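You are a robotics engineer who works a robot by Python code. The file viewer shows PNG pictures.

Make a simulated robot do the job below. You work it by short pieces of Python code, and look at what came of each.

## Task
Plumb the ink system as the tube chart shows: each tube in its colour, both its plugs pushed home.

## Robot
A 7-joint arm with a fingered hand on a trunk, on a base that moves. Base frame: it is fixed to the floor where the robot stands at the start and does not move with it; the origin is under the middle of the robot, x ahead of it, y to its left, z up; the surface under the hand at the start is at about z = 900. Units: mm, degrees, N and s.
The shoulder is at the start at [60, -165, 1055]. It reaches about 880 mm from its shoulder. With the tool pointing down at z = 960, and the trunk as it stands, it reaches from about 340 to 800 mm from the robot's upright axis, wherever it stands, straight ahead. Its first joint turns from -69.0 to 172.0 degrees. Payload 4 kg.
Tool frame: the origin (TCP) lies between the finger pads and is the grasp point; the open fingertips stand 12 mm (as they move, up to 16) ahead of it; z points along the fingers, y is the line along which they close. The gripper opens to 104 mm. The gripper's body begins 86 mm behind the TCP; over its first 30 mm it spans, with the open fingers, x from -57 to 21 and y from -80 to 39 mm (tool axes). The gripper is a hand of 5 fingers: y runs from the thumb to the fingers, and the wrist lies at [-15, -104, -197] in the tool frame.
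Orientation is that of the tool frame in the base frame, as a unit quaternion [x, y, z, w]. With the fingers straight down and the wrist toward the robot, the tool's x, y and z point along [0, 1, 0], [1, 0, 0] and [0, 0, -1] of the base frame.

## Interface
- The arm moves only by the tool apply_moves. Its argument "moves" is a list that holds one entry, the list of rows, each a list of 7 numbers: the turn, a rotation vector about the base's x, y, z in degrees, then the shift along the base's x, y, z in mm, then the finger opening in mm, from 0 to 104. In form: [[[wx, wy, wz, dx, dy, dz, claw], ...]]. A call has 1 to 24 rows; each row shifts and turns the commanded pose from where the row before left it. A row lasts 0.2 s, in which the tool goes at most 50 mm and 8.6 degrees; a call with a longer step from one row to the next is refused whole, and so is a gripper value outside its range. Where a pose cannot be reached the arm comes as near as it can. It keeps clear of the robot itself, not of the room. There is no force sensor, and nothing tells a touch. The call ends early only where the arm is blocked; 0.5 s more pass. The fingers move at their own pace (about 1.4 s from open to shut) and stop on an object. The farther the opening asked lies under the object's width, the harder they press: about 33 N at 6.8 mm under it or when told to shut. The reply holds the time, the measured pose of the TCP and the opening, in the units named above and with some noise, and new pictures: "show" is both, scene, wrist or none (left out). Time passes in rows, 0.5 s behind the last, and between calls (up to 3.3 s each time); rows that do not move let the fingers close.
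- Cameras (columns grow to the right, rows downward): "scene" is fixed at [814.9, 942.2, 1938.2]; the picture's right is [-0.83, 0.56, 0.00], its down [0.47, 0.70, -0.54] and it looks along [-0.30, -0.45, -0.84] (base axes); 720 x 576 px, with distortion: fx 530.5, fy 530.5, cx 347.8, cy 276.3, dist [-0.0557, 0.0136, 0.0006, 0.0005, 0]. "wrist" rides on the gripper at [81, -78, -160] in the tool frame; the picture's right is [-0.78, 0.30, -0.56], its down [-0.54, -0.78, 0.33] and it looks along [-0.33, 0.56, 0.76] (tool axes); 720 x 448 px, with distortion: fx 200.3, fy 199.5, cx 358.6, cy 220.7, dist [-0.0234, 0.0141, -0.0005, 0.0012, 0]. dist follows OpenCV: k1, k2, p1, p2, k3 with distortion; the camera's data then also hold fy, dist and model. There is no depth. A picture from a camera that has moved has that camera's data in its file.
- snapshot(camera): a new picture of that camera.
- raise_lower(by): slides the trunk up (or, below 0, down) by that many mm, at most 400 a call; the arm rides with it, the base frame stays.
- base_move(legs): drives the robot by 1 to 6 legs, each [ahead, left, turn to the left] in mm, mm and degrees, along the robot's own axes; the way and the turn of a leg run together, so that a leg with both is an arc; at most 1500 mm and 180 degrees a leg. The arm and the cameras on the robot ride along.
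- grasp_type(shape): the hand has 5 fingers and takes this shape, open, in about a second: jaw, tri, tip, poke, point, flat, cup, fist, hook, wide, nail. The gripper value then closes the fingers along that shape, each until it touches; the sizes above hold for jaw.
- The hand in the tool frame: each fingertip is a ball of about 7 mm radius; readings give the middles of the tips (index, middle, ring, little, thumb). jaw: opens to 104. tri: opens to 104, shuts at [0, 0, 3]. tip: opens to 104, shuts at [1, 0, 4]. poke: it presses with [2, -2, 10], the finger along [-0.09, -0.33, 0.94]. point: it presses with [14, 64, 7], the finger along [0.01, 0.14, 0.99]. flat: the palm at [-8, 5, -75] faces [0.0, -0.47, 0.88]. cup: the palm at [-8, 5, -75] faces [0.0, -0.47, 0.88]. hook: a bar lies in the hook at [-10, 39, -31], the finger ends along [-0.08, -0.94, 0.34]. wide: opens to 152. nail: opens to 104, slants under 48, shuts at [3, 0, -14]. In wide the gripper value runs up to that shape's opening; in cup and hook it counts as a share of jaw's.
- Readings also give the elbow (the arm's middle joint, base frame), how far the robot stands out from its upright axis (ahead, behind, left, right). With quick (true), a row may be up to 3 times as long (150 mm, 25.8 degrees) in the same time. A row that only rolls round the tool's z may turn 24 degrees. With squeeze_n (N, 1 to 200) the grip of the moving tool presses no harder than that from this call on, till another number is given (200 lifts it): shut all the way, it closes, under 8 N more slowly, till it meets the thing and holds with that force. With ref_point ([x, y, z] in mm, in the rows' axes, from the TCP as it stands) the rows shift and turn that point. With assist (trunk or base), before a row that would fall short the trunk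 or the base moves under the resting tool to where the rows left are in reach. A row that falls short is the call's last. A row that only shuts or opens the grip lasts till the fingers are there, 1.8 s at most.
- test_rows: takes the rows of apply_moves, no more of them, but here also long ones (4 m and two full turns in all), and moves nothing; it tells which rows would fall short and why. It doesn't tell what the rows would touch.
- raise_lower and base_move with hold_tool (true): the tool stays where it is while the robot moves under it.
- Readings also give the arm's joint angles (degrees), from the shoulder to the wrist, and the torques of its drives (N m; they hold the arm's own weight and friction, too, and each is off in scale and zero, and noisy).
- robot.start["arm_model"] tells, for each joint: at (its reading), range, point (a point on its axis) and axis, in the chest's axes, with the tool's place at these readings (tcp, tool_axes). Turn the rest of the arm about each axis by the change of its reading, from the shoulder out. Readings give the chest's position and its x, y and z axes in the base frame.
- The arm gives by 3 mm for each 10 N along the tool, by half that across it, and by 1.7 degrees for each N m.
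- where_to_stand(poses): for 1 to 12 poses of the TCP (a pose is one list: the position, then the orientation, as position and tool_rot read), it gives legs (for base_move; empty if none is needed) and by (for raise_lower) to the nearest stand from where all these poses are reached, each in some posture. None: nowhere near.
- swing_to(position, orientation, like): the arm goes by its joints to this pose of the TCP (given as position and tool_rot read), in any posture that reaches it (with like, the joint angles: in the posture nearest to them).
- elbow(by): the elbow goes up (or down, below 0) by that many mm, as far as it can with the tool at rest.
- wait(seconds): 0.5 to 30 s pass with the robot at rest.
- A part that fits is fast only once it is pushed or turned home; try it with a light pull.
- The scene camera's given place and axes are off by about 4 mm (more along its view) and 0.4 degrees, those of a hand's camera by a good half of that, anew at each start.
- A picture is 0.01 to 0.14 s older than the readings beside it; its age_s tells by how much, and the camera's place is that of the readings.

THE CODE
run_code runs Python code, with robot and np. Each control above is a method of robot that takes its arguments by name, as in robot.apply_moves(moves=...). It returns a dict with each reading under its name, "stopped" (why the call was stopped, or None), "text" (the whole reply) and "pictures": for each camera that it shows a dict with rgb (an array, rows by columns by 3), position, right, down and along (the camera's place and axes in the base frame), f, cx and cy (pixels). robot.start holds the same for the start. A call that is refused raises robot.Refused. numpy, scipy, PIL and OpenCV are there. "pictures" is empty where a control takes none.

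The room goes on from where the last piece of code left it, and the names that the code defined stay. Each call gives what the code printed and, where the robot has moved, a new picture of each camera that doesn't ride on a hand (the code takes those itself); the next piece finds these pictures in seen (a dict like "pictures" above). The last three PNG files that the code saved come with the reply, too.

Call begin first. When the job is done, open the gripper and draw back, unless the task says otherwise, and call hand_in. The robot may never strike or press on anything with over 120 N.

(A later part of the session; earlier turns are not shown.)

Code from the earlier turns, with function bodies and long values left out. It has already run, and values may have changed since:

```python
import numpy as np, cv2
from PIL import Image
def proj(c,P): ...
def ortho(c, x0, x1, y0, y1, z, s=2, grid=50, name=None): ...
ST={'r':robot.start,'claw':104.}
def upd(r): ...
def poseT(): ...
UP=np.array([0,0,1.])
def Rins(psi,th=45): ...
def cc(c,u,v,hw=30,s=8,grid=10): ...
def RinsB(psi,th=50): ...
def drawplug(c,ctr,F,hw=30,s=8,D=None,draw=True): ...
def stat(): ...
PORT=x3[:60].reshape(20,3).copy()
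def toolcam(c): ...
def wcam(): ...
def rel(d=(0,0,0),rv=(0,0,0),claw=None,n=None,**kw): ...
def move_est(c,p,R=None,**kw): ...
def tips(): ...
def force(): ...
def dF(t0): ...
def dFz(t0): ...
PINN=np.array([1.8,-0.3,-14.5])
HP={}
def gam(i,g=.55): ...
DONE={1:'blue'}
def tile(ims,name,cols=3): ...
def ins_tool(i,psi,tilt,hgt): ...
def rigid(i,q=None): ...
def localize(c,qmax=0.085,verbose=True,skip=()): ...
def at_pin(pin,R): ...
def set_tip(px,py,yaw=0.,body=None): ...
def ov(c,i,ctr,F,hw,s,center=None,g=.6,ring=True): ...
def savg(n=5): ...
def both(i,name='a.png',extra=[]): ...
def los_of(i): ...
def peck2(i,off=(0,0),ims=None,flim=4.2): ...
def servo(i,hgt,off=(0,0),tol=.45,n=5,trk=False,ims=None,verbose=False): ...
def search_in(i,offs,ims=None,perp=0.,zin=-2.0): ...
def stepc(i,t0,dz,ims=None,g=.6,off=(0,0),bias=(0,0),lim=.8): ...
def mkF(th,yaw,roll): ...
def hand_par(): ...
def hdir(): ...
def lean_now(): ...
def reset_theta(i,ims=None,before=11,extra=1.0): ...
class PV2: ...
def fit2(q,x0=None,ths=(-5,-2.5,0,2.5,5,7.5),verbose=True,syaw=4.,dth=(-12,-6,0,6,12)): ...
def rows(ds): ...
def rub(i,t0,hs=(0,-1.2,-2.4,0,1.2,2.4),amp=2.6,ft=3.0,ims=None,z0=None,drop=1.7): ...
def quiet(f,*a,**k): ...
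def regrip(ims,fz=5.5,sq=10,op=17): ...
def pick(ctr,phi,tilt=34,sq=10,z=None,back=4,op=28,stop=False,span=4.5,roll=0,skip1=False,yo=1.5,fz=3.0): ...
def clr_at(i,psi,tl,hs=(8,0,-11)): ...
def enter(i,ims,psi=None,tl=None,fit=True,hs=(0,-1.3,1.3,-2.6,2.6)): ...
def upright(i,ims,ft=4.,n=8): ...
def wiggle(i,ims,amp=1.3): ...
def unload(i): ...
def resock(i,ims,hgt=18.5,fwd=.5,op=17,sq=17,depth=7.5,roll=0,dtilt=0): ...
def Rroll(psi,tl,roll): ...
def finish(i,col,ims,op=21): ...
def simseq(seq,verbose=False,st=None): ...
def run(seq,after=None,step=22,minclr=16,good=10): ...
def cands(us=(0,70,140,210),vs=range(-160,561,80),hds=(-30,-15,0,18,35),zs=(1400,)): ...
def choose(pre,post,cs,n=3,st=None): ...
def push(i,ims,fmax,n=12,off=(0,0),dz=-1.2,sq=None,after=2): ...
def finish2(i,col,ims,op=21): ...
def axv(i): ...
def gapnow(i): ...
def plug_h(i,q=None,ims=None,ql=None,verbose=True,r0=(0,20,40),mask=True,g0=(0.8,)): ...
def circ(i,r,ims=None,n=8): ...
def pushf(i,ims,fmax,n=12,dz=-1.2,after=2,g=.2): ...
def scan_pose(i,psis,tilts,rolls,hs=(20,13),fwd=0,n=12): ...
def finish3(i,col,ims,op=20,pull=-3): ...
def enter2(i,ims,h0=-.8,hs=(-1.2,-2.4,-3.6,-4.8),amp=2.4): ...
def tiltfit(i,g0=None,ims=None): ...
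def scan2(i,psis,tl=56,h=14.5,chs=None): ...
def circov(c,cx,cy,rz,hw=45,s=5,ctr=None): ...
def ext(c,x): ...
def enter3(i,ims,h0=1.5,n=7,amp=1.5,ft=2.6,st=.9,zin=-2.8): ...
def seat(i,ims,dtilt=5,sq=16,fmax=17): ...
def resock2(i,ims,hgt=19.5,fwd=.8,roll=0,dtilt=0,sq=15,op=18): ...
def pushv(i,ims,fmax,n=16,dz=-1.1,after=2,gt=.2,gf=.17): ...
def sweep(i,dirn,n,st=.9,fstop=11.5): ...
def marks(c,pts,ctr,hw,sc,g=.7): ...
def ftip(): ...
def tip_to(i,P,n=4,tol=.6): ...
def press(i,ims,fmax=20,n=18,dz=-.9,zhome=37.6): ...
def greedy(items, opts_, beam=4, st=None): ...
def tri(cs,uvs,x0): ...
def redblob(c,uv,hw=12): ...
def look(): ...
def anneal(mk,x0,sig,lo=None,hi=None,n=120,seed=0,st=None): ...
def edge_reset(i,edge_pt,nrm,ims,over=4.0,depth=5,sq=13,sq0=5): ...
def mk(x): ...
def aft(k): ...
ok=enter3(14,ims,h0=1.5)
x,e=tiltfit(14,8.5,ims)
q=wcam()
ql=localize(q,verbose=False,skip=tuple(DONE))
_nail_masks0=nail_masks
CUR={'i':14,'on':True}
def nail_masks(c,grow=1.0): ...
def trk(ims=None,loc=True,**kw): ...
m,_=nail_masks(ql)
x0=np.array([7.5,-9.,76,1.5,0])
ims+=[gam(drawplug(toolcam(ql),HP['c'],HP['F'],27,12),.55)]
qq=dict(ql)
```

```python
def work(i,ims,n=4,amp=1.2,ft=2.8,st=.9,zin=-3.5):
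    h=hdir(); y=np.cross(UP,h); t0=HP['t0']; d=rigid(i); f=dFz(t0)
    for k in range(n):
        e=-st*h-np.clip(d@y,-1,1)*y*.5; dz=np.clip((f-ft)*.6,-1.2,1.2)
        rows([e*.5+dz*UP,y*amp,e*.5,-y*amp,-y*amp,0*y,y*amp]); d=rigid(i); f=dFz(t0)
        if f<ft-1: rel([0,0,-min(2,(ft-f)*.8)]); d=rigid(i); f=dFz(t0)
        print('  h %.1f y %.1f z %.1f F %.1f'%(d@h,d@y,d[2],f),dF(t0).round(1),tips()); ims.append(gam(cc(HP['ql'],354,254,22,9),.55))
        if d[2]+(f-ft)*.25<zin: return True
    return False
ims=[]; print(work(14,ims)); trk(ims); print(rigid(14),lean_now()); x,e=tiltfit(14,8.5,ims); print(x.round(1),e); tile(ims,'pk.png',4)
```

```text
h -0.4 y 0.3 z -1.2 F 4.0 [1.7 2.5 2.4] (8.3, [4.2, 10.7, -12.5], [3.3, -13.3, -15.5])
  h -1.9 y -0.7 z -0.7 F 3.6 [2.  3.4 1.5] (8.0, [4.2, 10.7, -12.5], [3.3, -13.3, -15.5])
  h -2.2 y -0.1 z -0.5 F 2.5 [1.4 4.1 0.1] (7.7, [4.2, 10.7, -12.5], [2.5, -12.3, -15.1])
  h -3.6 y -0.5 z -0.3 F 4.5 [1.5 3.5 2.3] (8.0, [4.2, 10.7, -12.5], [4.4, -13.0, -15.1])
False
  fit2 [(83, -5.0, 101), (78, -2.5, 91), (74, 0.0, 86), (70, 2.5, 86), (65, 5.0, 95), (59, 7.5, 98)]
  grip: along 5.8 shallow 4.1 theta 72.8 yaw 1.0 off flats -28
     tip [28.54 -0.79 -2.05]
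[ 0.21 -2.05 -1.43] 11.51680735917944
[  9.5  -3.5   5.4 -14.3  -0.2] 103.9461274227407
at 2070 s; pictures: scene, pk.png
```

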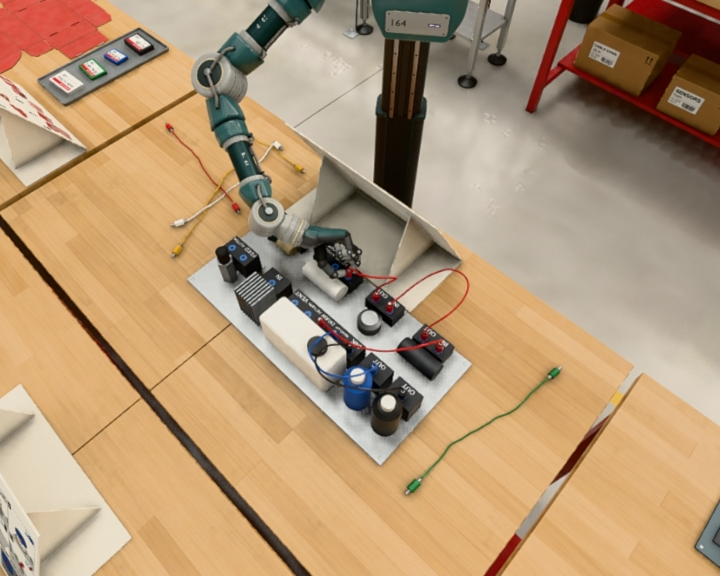

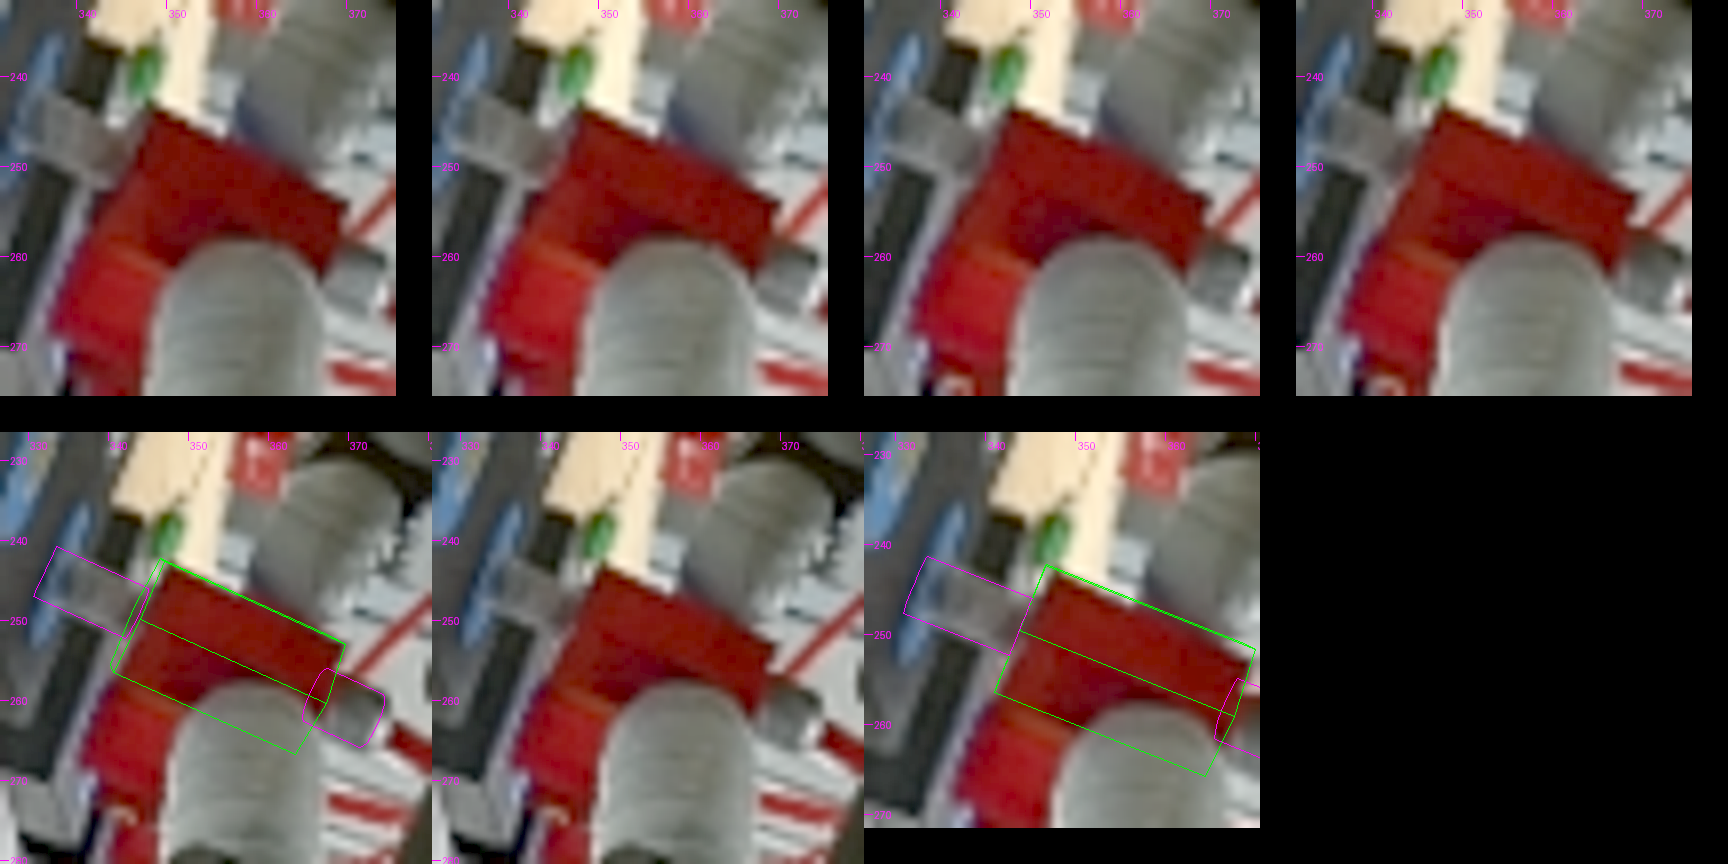

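```python
ims=[]; print(work(14,ims,n=3,ft=3.2,st=.8)); x,e=tiltfit(14,8.5,ims); print(x.round(1),e); tile(ims,'pk.png',4)
```

```text
h -2.1 y -0.3 z -1.2 F 3.0 [2.5 2.9 1.1] (7.9, [4.2, 10.7, -12.5], [4.4, -13.0, -15.1])
  h -3.0 y -0.3 z -1.1 F 3.5 [2.1 2.7 1.8] (8.0, [4.2, 10.7, -12.5], [4.4, -13.0, -15.1])
  h -4.3 y 0.5 z -1.0 F 3.1 [4.3 3.3 0.7] (8.0, [4.2, 10.7, -12.5], [4.4, -13.0, -15.1])
False
[  9.9  -1.3   5.4 -12.1   0.1] 82.6240637005953
at 2076 s; pictures: scene, pk.png
```

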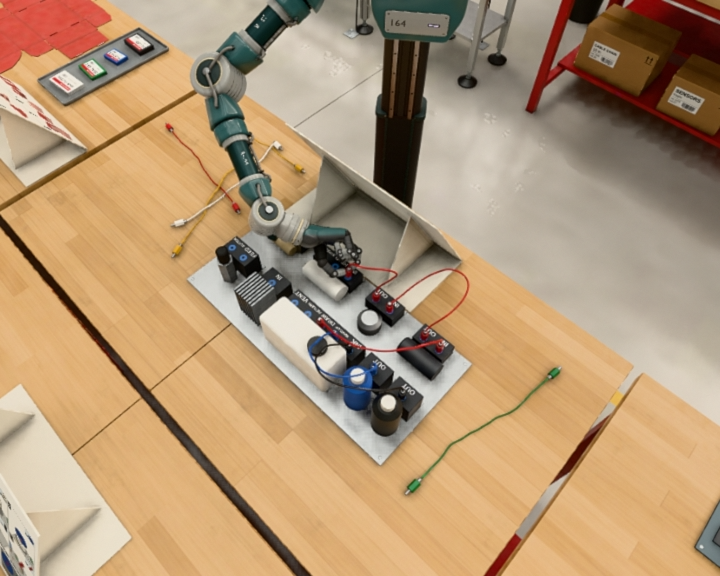

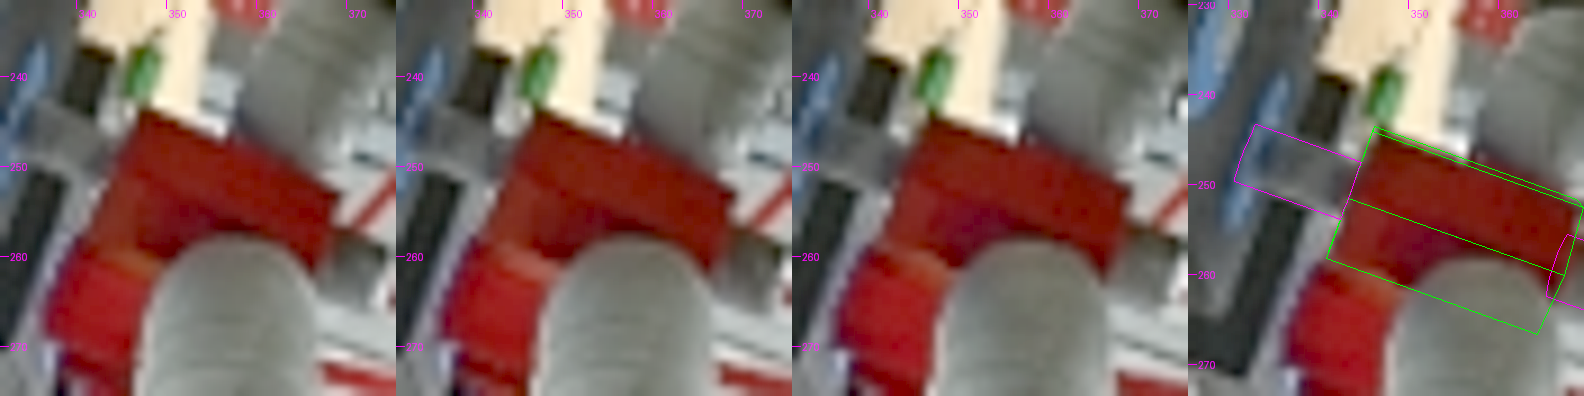

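```python
ims=[]; trk(ims); print(rigid(14),lean_now())
g=seat(14,ims,dtilt=0,sq=14); print(g,tips()); tile(ims[:2]+ims[2::max(1,len(ims)//6)][:5]+ims[-1:],'pk.png',4)
```

```text
fit2 [(74, -5.0, 91), (70, -2.5, 87), (65, 0.0, 92), (59, 2.5, 95), (54, 5.0, 97), (48, 7.5, 100)]
  grip: along 5.8 shallow 4.5 theta 69.3 yaw -2.1 off flats -28
     tip [27.64 -1.97 -0.19]
[ 0.22 -2.32 -1.15] 8.096844728822605
  F 4.0 z -2.7 [  8.7  -0.5   5.1 -13.4   0. ] 0.9
  F 5.1 z -2.8 [  8.5   1.3   5.2 -12.6  -0.1] 2.0
  F 4.8 z -3.5 [  8.    1.6   0.3 -12.4  -0. ] 1.1
  F 3.8 z -5.0 [  6.2   0.9   1.  -14.    0. ] -1.2
  F 5.5 z -5.3 [  6.    0.8   0.8 -13.2   0.2] -0.6
  F 5.1 z -5.3 [  6.    0.9  -0.2 -13.9   0.1] -1.2
  F 6.6 z -5.8 [  5.7   1.    0.8 -13.4  -0.1] -1.2
  F 6.2 z -7.2 gap 4.9 tilt -1.2 2.2 e 60 [0.  0.6 5.8] op 9.2 ix 4.5 th 3.0
  F 8.2 z -7.5 gap 4.9 tilt -0.3 2.3 e 67 [0.3 1.2 7.5] op 9.6 ix 4.5 th 3.0
  F 7.8 z -8.5 gap 4.7 tilt -0.5 1.7 e 73 [0.3 0.4 7.6] op 9.6 ix 4.5 th 3.0
  F 8.8 z -8.6 gap 4.7 tilt -1.0 1.5 e 81 [ 0.1 -0.   8.8] op 9.7 ix 4.5 th 3.0
  F 9.5 z -9.0 gap 4.8 tilt -1.5 1.2 e 72 [0.  0.6 9.1] op 9.7 ix 4.5 th 3.0
  F 8.9 z -11.8 gap 2.9 tilt -2.5 1.4 e 102 [0.7 1.5 8. ] op 9.6 ix 4.5 th 3.0
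  F 8.4 z -13.0 gap 3.8 tilt -0.8 1.1 e 71 [2.3 0.8 7.6] op 9.3 ix 2.9 th 3.0
  F 9.7 z -13.0 gap 3.9 tilt -0.5 0.2 e 72 [1.2 1.1 8.9] op 9.3 ix 2.9 th 3.0
  F 10.1 z -14.3 gap 4.2 tilt -2.4 -0.3 e 66 [2.2 0.4 9.7] op 9.4 ix 2.9 th 3.0
  F 11.3 z -14.3 gap 4.2 tilt -2.4 -0.2 e 72 [ 2.2 -0.5 11.3] op 9.4 ix 2.9 th 3.0
  F 9.4 z -17.0 gap 1.8 tilt -0.9 -1.1 e 84 [1.6 1.4 8.4] op 9.4 ix 2.9 th 3.0
  F 9.2 z -17.4 gap 0.8 tilt -0.7 -0.3 e 80 [ 2.8 -0.   8.9] op 9.3 ix 4.4 th 3.0
  HOME
  F 10.7 z -18.3 gap 0.1 tilt -0.6 2.9 e 95 [ 2.5  0.2 10.2] op 9.2 ix 4.0 th 4.3
  F 10.9 z -18.3 gap 0.3 tilt -0.1 3.0 e 103 [ 2.8  0.7 10.2] op 9.2 ix 4.0 th 4.3
  F 9.6 z -21.2 gap 0.2 tilt -2.8 -4.1 e 77 [ 3.6 -0.1  9.2] op 9.4 ix 3.9 th 1.8
  F 11.7 z -21.3 gap 0.4 tilt -2.9 -4.2 e 89 [ 2.7  0.1 11.3] op 9.5 ix 3.9 th 1.8
0.3690538387280664 (9.5, [3.9, 12.4, -13.5], [1.8, -13.1, -14.7])
at 2088 s; pictures: scene, pk.png
```

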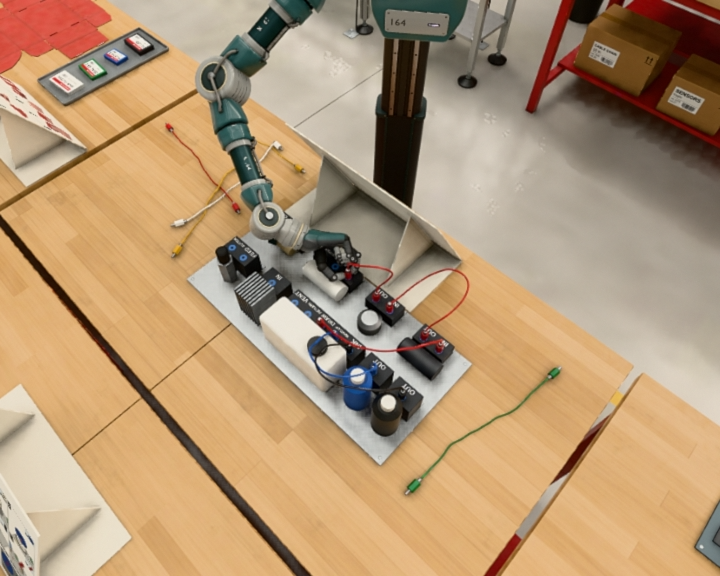

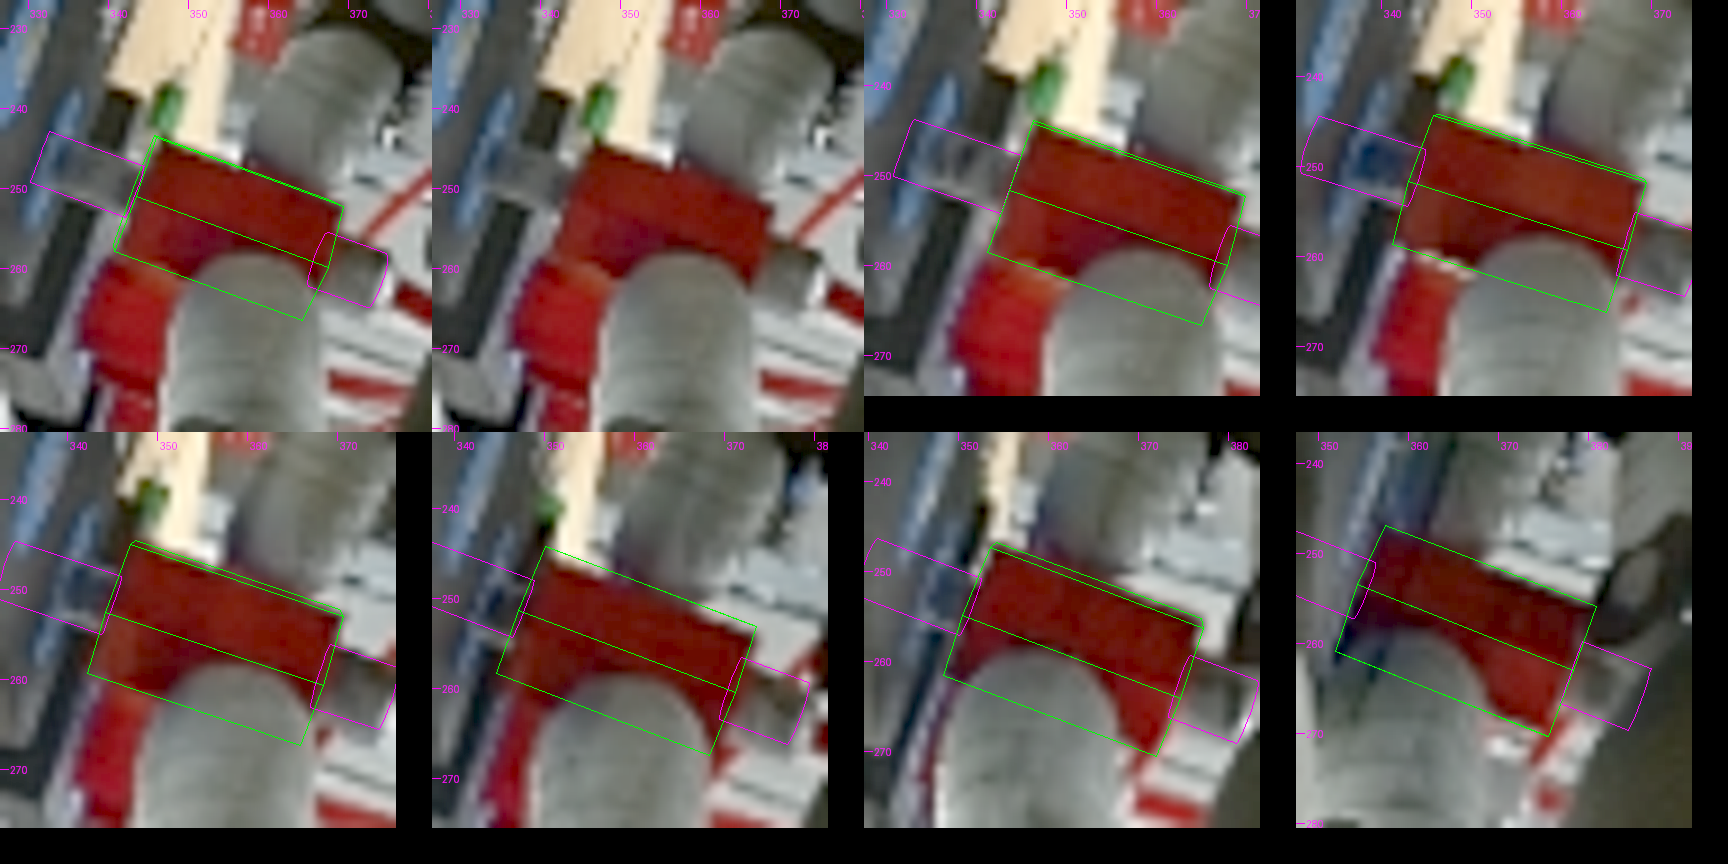

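```python
ims=[]; g=finish3(14,'red',ims,op=20); 
h=hdir(); rel(-h*8+[0,0,6]); g=plug_h(14,ims=ims); tile(ims,'pk.png',3); stat()
```

```text
unload [8.8, 6.8, 2.8, -0.6, -2.0, -3.4]
gap 73 [0.7, -11.5, 0.4, 0.4]
gap 62 [0.3, -13.4, 0.2, 0.3]
t 2094.5 tcp [529.43 300.31 960.7 ] q [ 44.  46. -75.  77. -34.  46.   4.] elb [ 473. -141. 1218.] open 21.0 clr [27.  2.] chest [  56.   41. 1397.]
at 2094 s; pictures: scene, pk.png
```

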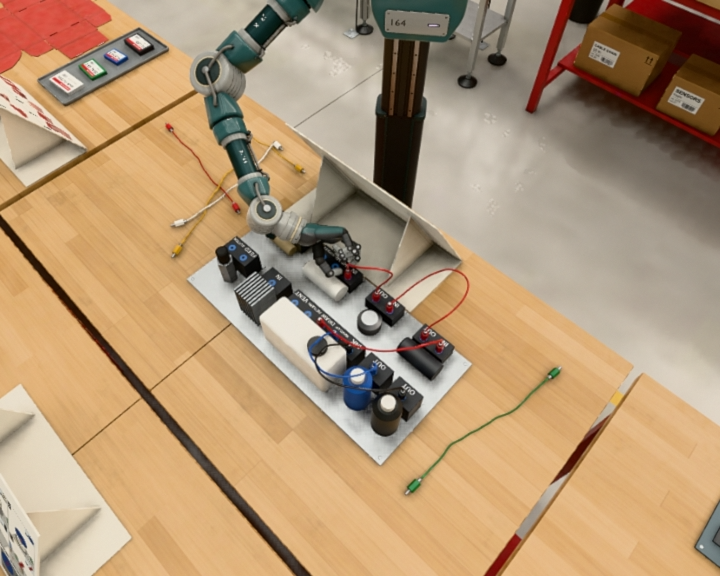

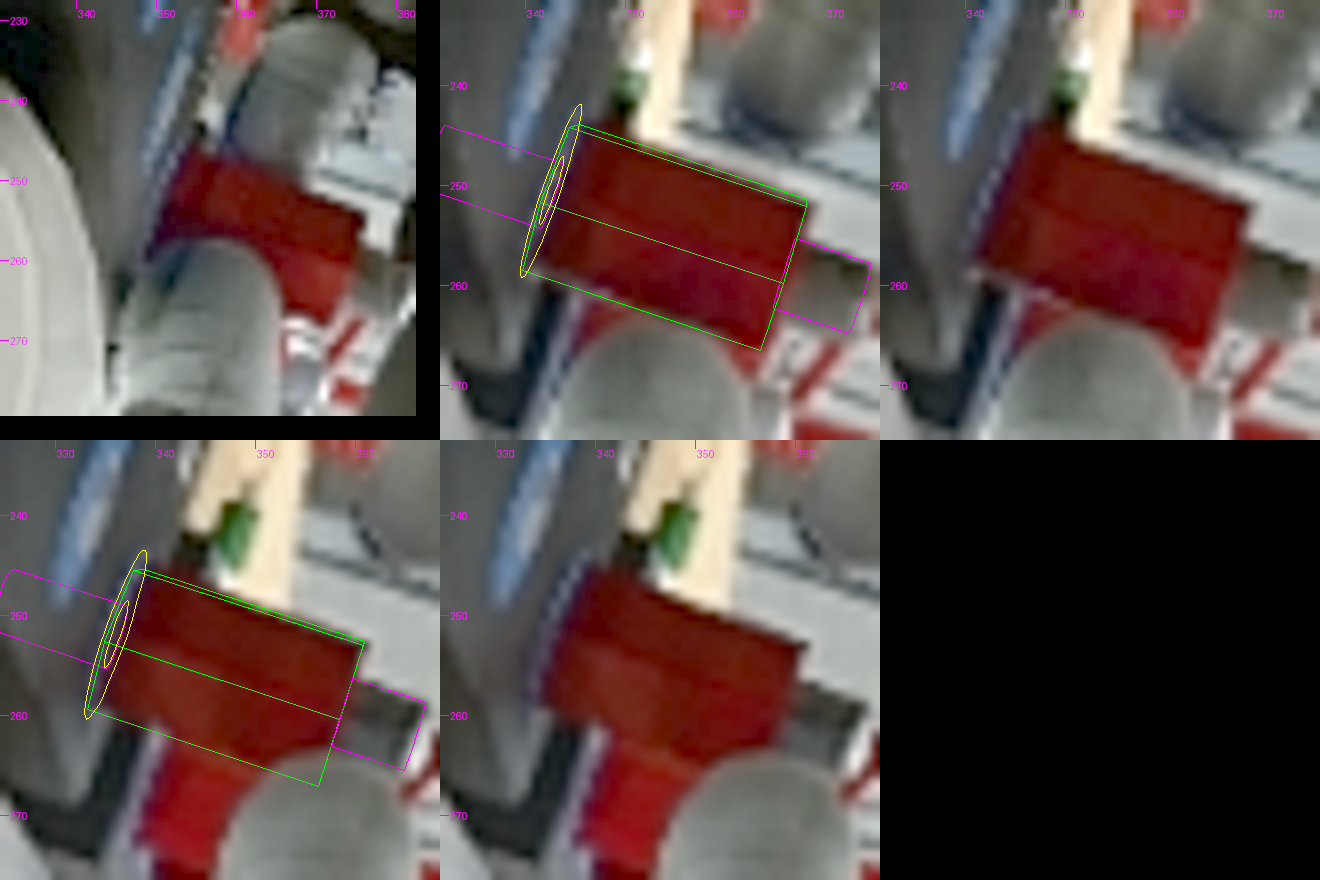

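```python
h=hdir(); rel(-h*12+[0,0,4]); p,R=poseT()
FT=np.array([1.9,1.3,3.9]); Rp=Rroll(78,8,10)
seq=[at_pin(p+R@PINN+[0,-8,35],RinsB(78,48)), at_pin(PORT[14]+[0,-35,95],RinsB(78,25)), (PORT[14]+[0,-5,85]-Rp@FT,Rp)]
print(simseq(seq+[(PORT[14]+[0,0,36]-Rp@FT,Rp)],verbose=True)[0])
```

```text
   [ 525.  266. 1005.] q[ 58.  51. -88.  85. -42.  44.  26.] clr 62 fing 23 marg 59 j6 44 err 0.0 score 23.5
   [ 528.  261. 1036.] q[  75.   46. -100.   84.  -51.   56.   56.] clr 68 fing 48 marg 47 j6 47 err 0.1 score 23.4
   [ 532.  287. 1044.] q[  77.   31. -101.   60.  -42.   78.   61.] clr 72 fing 69 marg 37 j6 63 err 0.0 score 23.4
   [532. 292. 995.] q[  72.   26. -102.   52.  -42.   77.   56.] clr 70 fing 23 marg 38 j6 77 err 0.1 score 23.3
23.787857224258833
at 2095 s; pictures: scene
```

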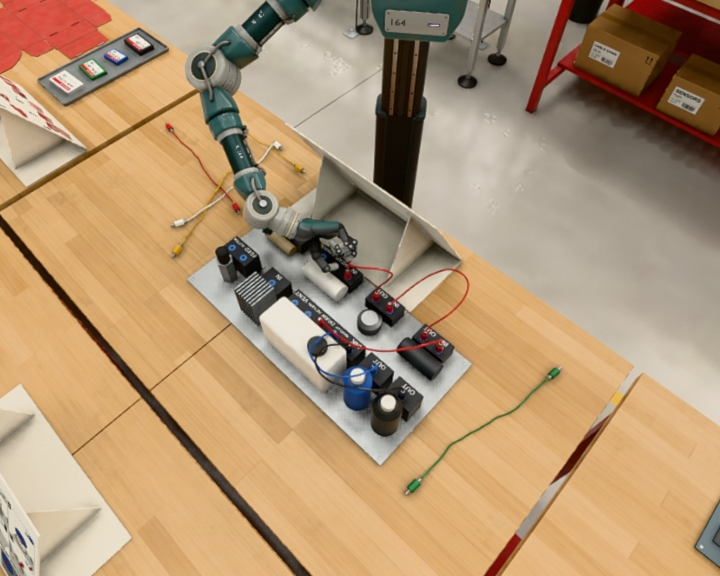

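```python
ok=run(seq[:2]); upd(robot.grasp_type(shape='poke')); ST['claw']=0; ok=ok and run(seq[2:]); ims=[]
e=tip_to(14,PORT[14]+[0,0,52]); print(e); q=wcam(); 
tile([gam(cc(q,345,262,40,8),.6),cc(q,360,224,200,2)],'pk.png',2)
```

```text
t 2097.3 tcp [ 528.91  270.23 1023.4 ] q [ 75.  46. -99.  85. -52.  56.  58.] elb [ 526. -104. 1327.] open 21.0 clr [67. 69.] chest [  56.   42. 1395.]
t 2100.1 tcp [ 530.51  292.6  1030.7 ] q [  76.   32. -100.   63.  -44.   77.   63.] elb [ 528.  -20. 1323.] open 0.0 clr [75. 72.] chest [  56.   42. 1395.]
[-0.13  0.59 -0.85]
at 2102 s; pictures: scene, pk.png
```

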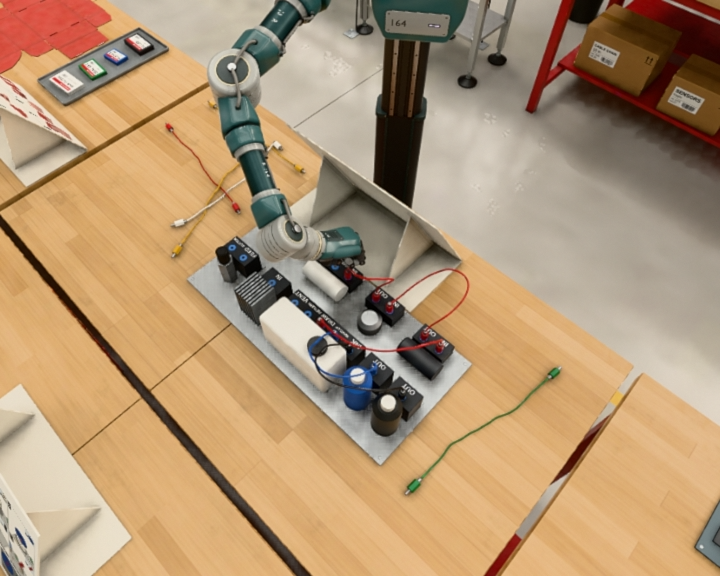

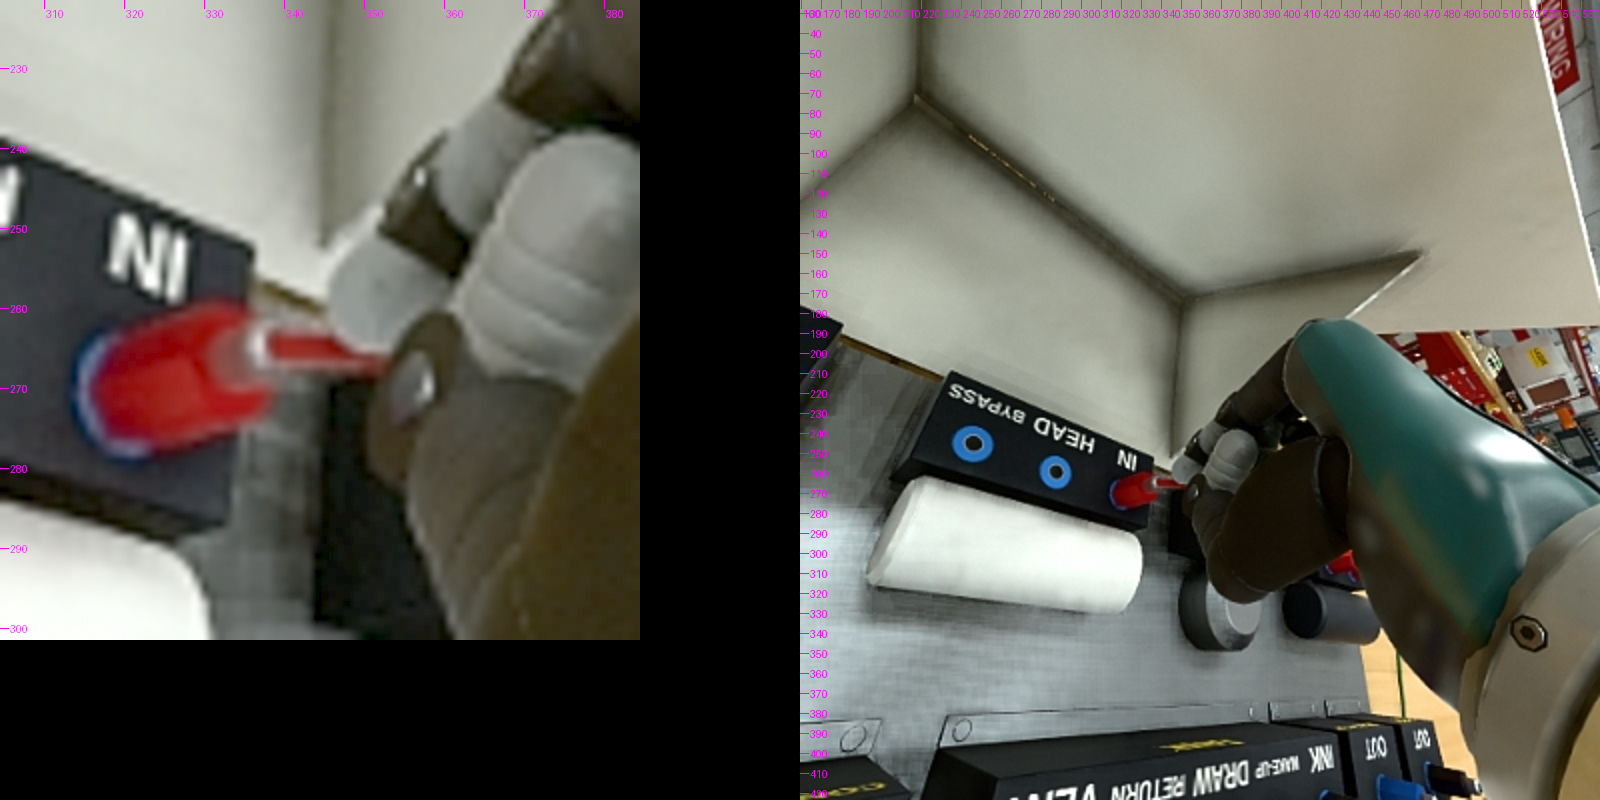

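```python
ims=[]; HP['t0']=force()[0]; e=tip_to(14,PORT[14]+[0,-1,42]); print(e,dF(HP['t0']).round(1))
e=press(14,ims,fmax=13.5,n=16); rel([0,0,8],n=3); rel([0,0,15]); tile(ims[::2]+[gam(cc(wcam(),338,262,26,7),.6)],'pk.png',5)
```

```text
[0.15 0.26 1.34] [1.1 0.5 2.1]
   [-5.6  1.2 38.8] F 0.1 [ 0.3 -0.8  0.8] [1.8, 3.2, 4.2]
   [-3.3  0.6 39.3] F -0.4 [-1.6 -0.4 -0.3] [2.6, 0.9, 2.5]
   [ 2.7 -3.3 38.5] F -0.7 [-3.5 -0.2 -0.9] [4.0, -6.2, 1.1]
   [ 1.9 -2.3 38.8] F -1.0 [-1.8 -1.8  0.4] [3.1, -4.8, 1.4]
   [ 1.3 -2.4 38.2] F 1.6 [-0.4 -0.5  2. ] [3.4, -4.0, 2.1]
   [ 0.1 -1.2 38.8] F 3.7 [ 0.1 -1.9  5.2] [2.8, -2.1, 1.6]
   [-1.8 -0.7 37. ] F 5.0 [ 1.5 -1.4  6.3] [2.5, 0.3, 3.7]
   [-6.4  1.8 33.4] F 0.6 [0.2 0.4 0.2] [1.0, 4.6, 3.4]
   [-5.3  0.4 32.9] F 2.3 [-3.3  1.1  1. ] [2.1, 1.9, 4.1]
   [-4.7  0.7 32.8] F 2.9 [-4.4  0.8  1.8] [1.6, 0.9, 3.2]
   [-5.   1.2 31.2] F 2.3 [-4.3  1.2  0.9] [1.6, 0.9, 3.2]
   [-4.3  0.3 32.2] F 3.7 [-3.7  2.1  1.6] [1.9, -0.5, 1.8]
   [-4.   0.2 31.1] F 4.2 [-3.3  1.7  2.5] [1.9, -0.5, 1.8]
   [-5.7 -0.7 29.8] F 6.7 [-5.9  1.8  4.6] [3.3, -1.8, 2.5]
   [-4.4 -0.5 29.7] F 6.7 [-7.3  1.1  5. ] [3.3, -3.2, 2.0]
   [-4.3 -0.7 30.5] F 7.2 [-4.3  1.6  5.4] [3.1, -2.5, 1.4]
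at 2122 s; pictures: scene, pk.png
```

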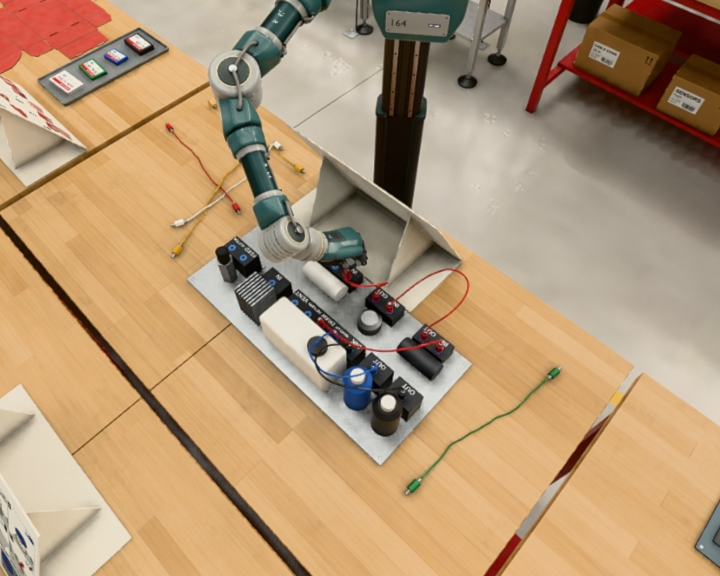

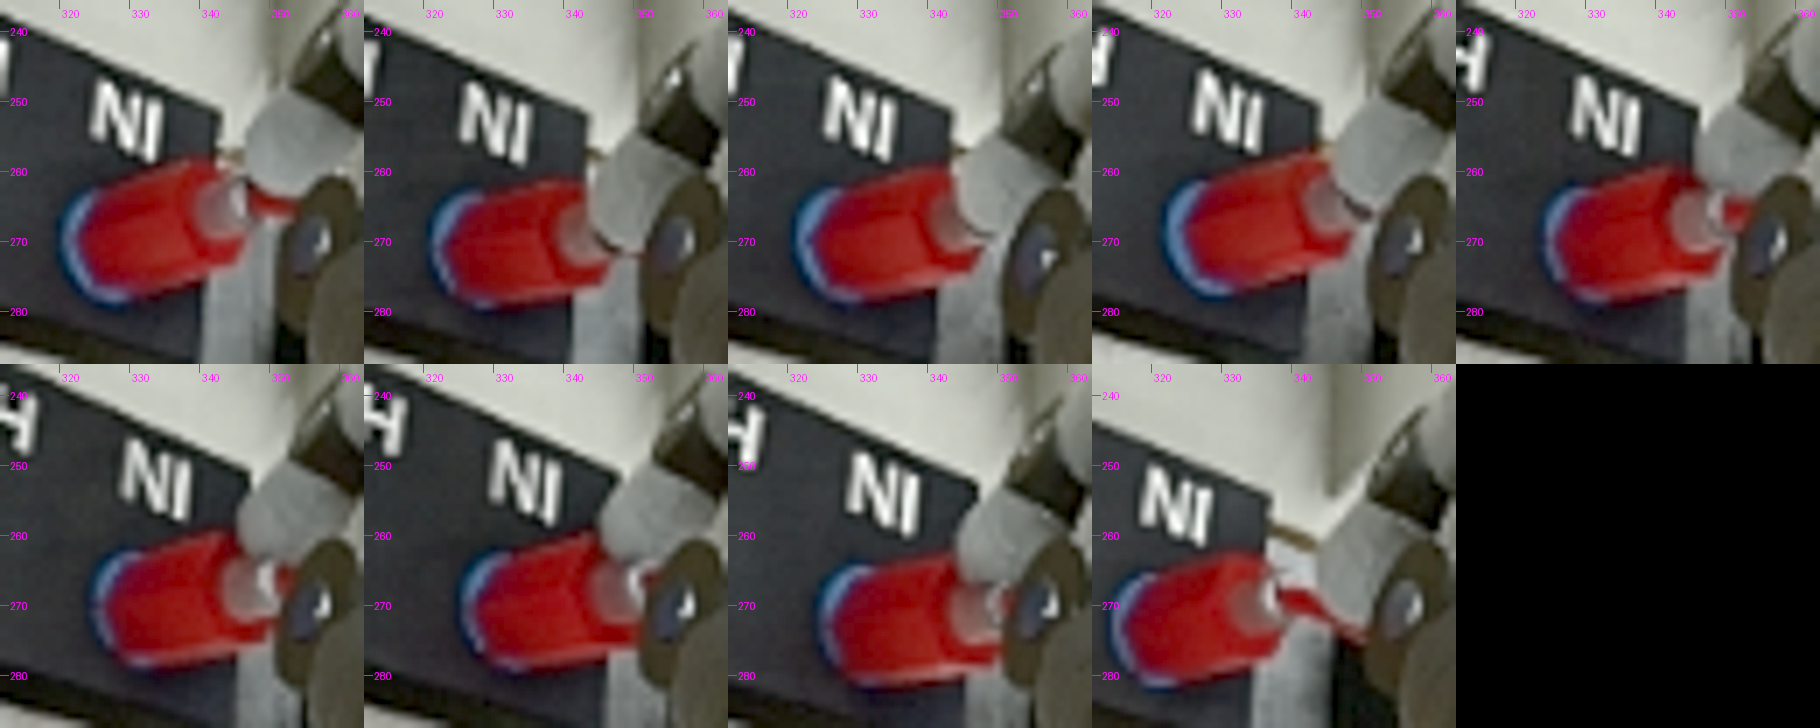

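```python
ims=[]; HP['t0']=t0=force()[0]; rigid(14)
# aim with the nominal fingertip, not the deflected one
for k in range(3):
    rigid(14); e=PORT[14]+[1.5,-1.5,41]-(HP['p']+HP['R']@FT); rel(e*.9)
for k in range(12):
    rel([0,0,-1.]); rigid(14); f=dFz(t0); F=dF(t0); e=ftip()-PORT[14]; print(e.round(1),'F %.1f'%f,F.round(1),ST['r']['fingertips'][0]); ims.append(gam(cc(HP['ql'],338,262,26,7),.6))
    if f>13 or e[2]<33.5: break
rel([0,0,8],n=3); rel([0,0,15]); tile(ims+[gam(cc(wcam(),338,262,26,7),.6)],'pk.png',5)
```

```text
[ 1.6 -2.6 42.3] F 1.2 [ 1.3 -0.5  1.7] [2.2, 1.2, 2.3]
[ 1.9 -2.2 41.8] F 2.2 [ 0.9 -0.8  2.9] [2.2, 1.2, 2.3]
[ 1.5 -1.4 41.3] F 3.8 [ 0.8 -0.4  4.2] [2.2, 1.2, 2.3]
[-1.4 -0.7 39.7] F 5.1 [ 1.1 -0.2  5.4] [2.2, 3.5, 4.4]
[ 2.8 -2.3 40.7] F 7.3 [0.  1.4 6.1] [2.3, -0.5, 1.7]
[ 3.8 -3.6 39.7] F 8.1 [-1.   0.6  7.5] [3.6, -3.0, 1.2]
[ 7.6 -3.6 40. ] F 10.1 [-3.7  3.   7.3] [4.5, -7.1, -0.5]
[ 7.2 -4.4 34.5] F -0.5 [ 2.2  0.2 -0.5] [2.5, -4.1, 1.5]
[ 6.1 -4.4 34.3] F 1.5 [ 2.9 -0.6  2.4] [3.0, -2.1, 2.3]
[ 6.9 -4.5 32.4] F -0.0 [ 3.2 -2.   2. ] [3.0, -2.1, 2.3]
at 2138 s; pictures: scene, pk.png
```

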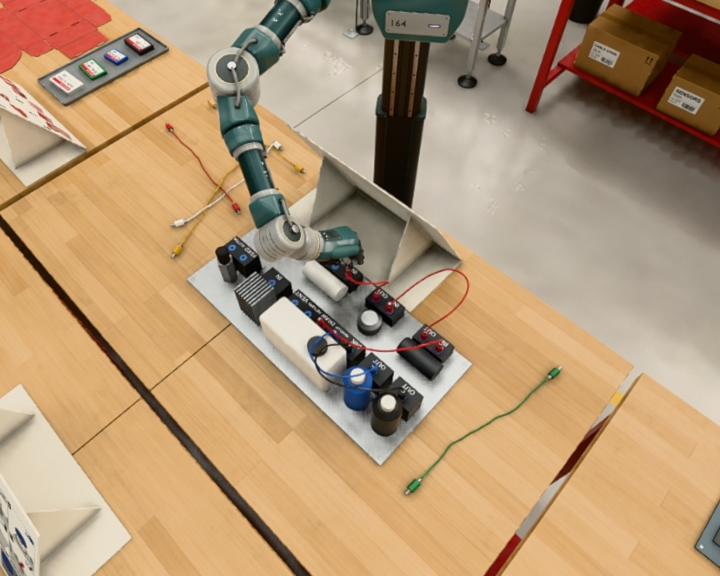

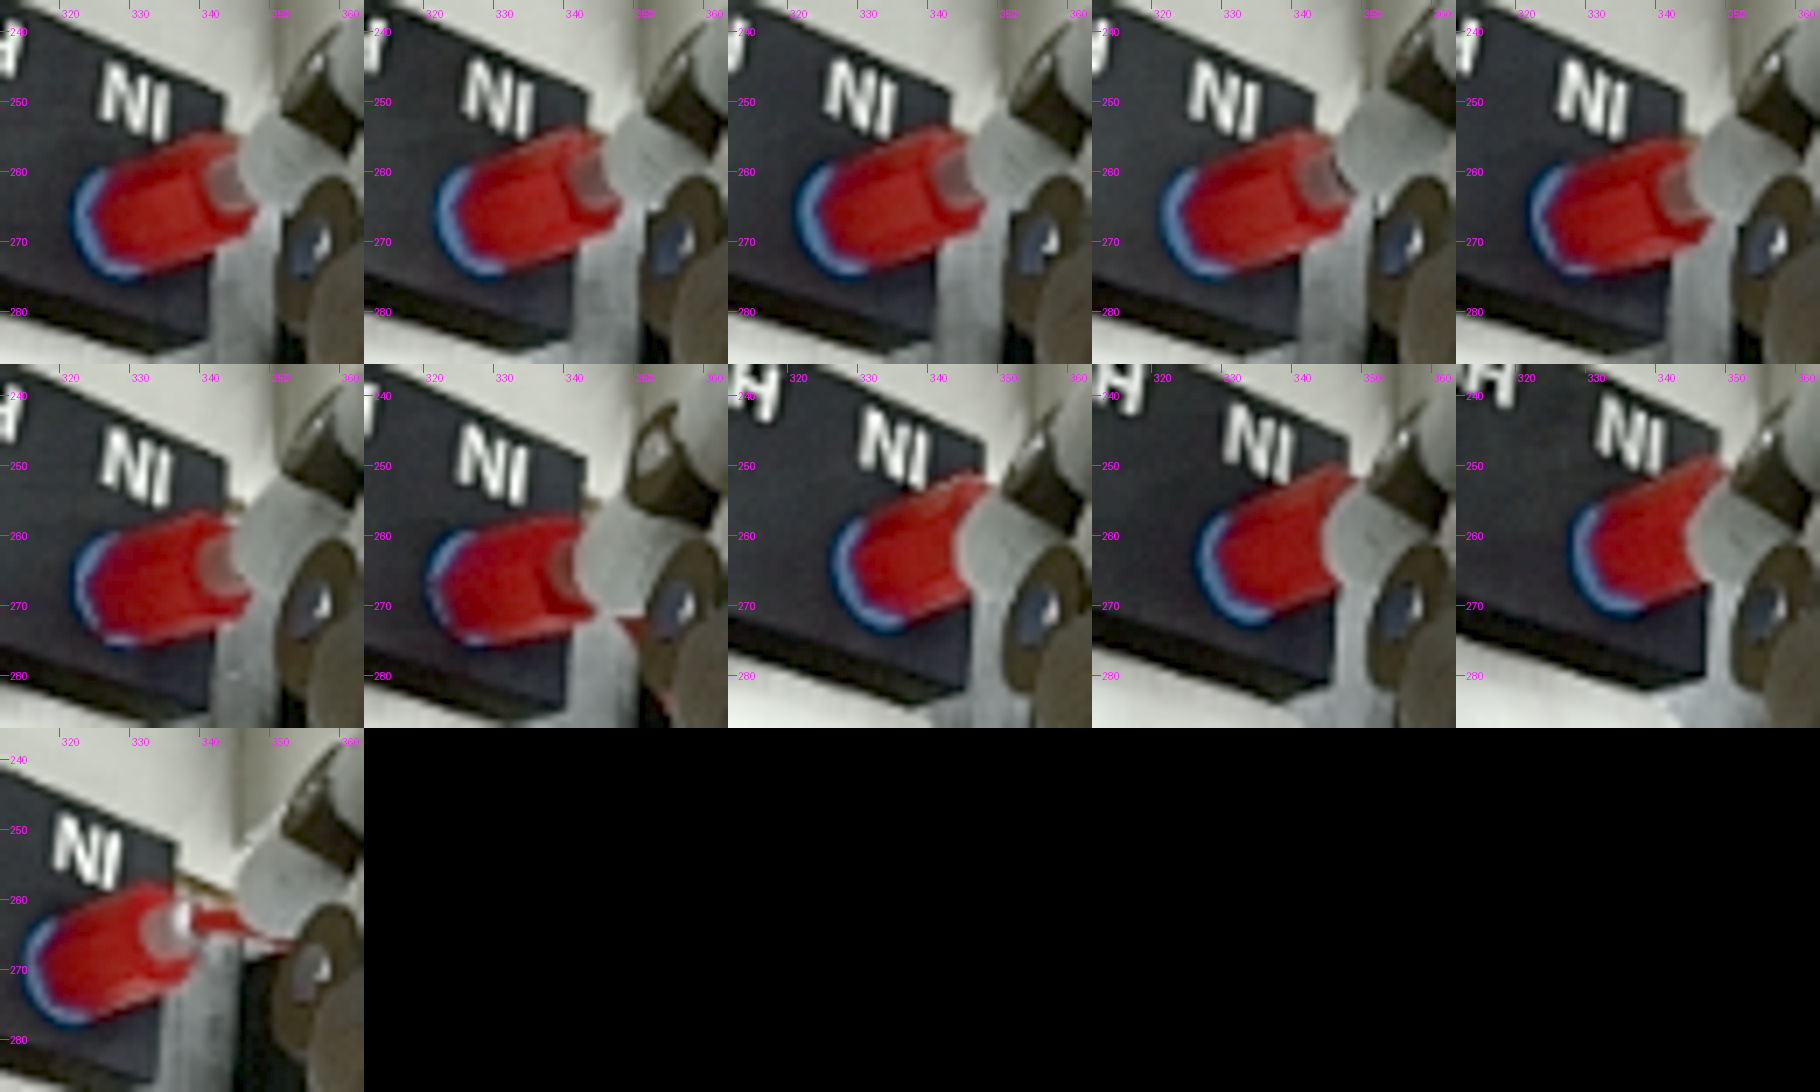

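```python
rel([0,-15,40]); rel([0,-10,30]); upd(robot.grasp_type(shape='nail')); ST['claw']=40; rel(); stat()
```

```text
t 2143.5 tcp [ 530.68  270.87 1066.7 ] q [  80.   37. -101.   70.  -43.   77.   65.] elb [ 531.  -47. 1350.] open 39.8 clr [ 56. 111.] chest [  56.   42. 1401.]
at 2144 s; pictures: scene
```

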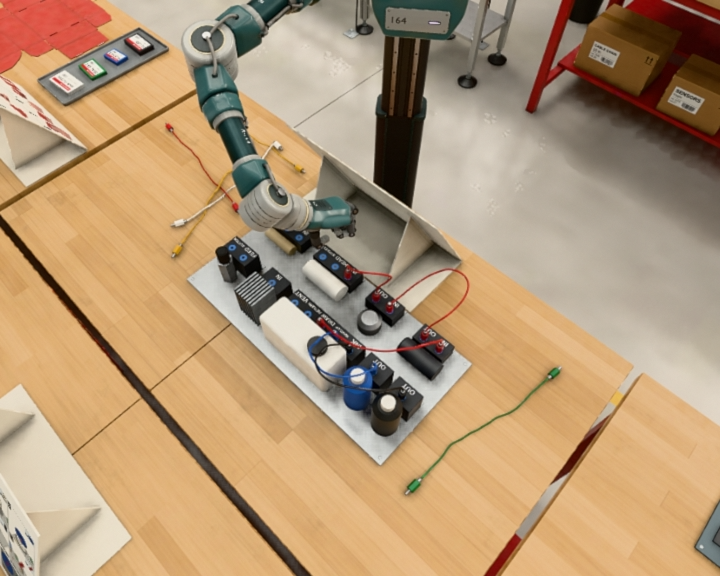

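```python
seq=[at_pin([580,150,1130],Rins(-85,10)), at_pin([600,-20,1110],Rins(-60,25)), at_pin([560,-200,1060],Rins(-40,33))]
print(simseq(seq,verbose=True)[0]); ok=run(seq); q=wcam(); print(q['position'],q['along'])
a=ortho(q,280,800,-500,30,904,s=2,name='a.png'); Image.fromarray(q['rgb']).resize((1440,896),Image.LANCZOS).save('b.png')
```

```text
[ 580.  150. 1130.] q[  91.   40. -110.   71.  -55.   99.   62.] clr 60 fing 127 marg 16 j6 83 err 0.0 score 20.0
   [ 600.  -20. 1110.] q[  95.   54. -121.   89.  -79.  106.   47.] clr 84 fing 120 marg 9 j6 101 err 0.0 score 11.7
   [ 560. -200. 1060.] q[  97.   80. -136.  113. -116.  101.   37.] clr 77 fing 142 marg 10 j6 101 err 0.0 score 12.6
11.95968562035284
t 2152.8 tcp [ 565.79 -201.35 1046.7 ] q [  90.   81. -128.  114. -117.  103.   37.] elb [ 447. -289. 1392.] open 40.8 clr [ 75. 152.] chest [  55.   39. 1401.]
[ 600.01 -130.72 1218.61] [-0.26 -0.52 -0.82]
at 2153 s; pictures: scene, a.png, b.png
```

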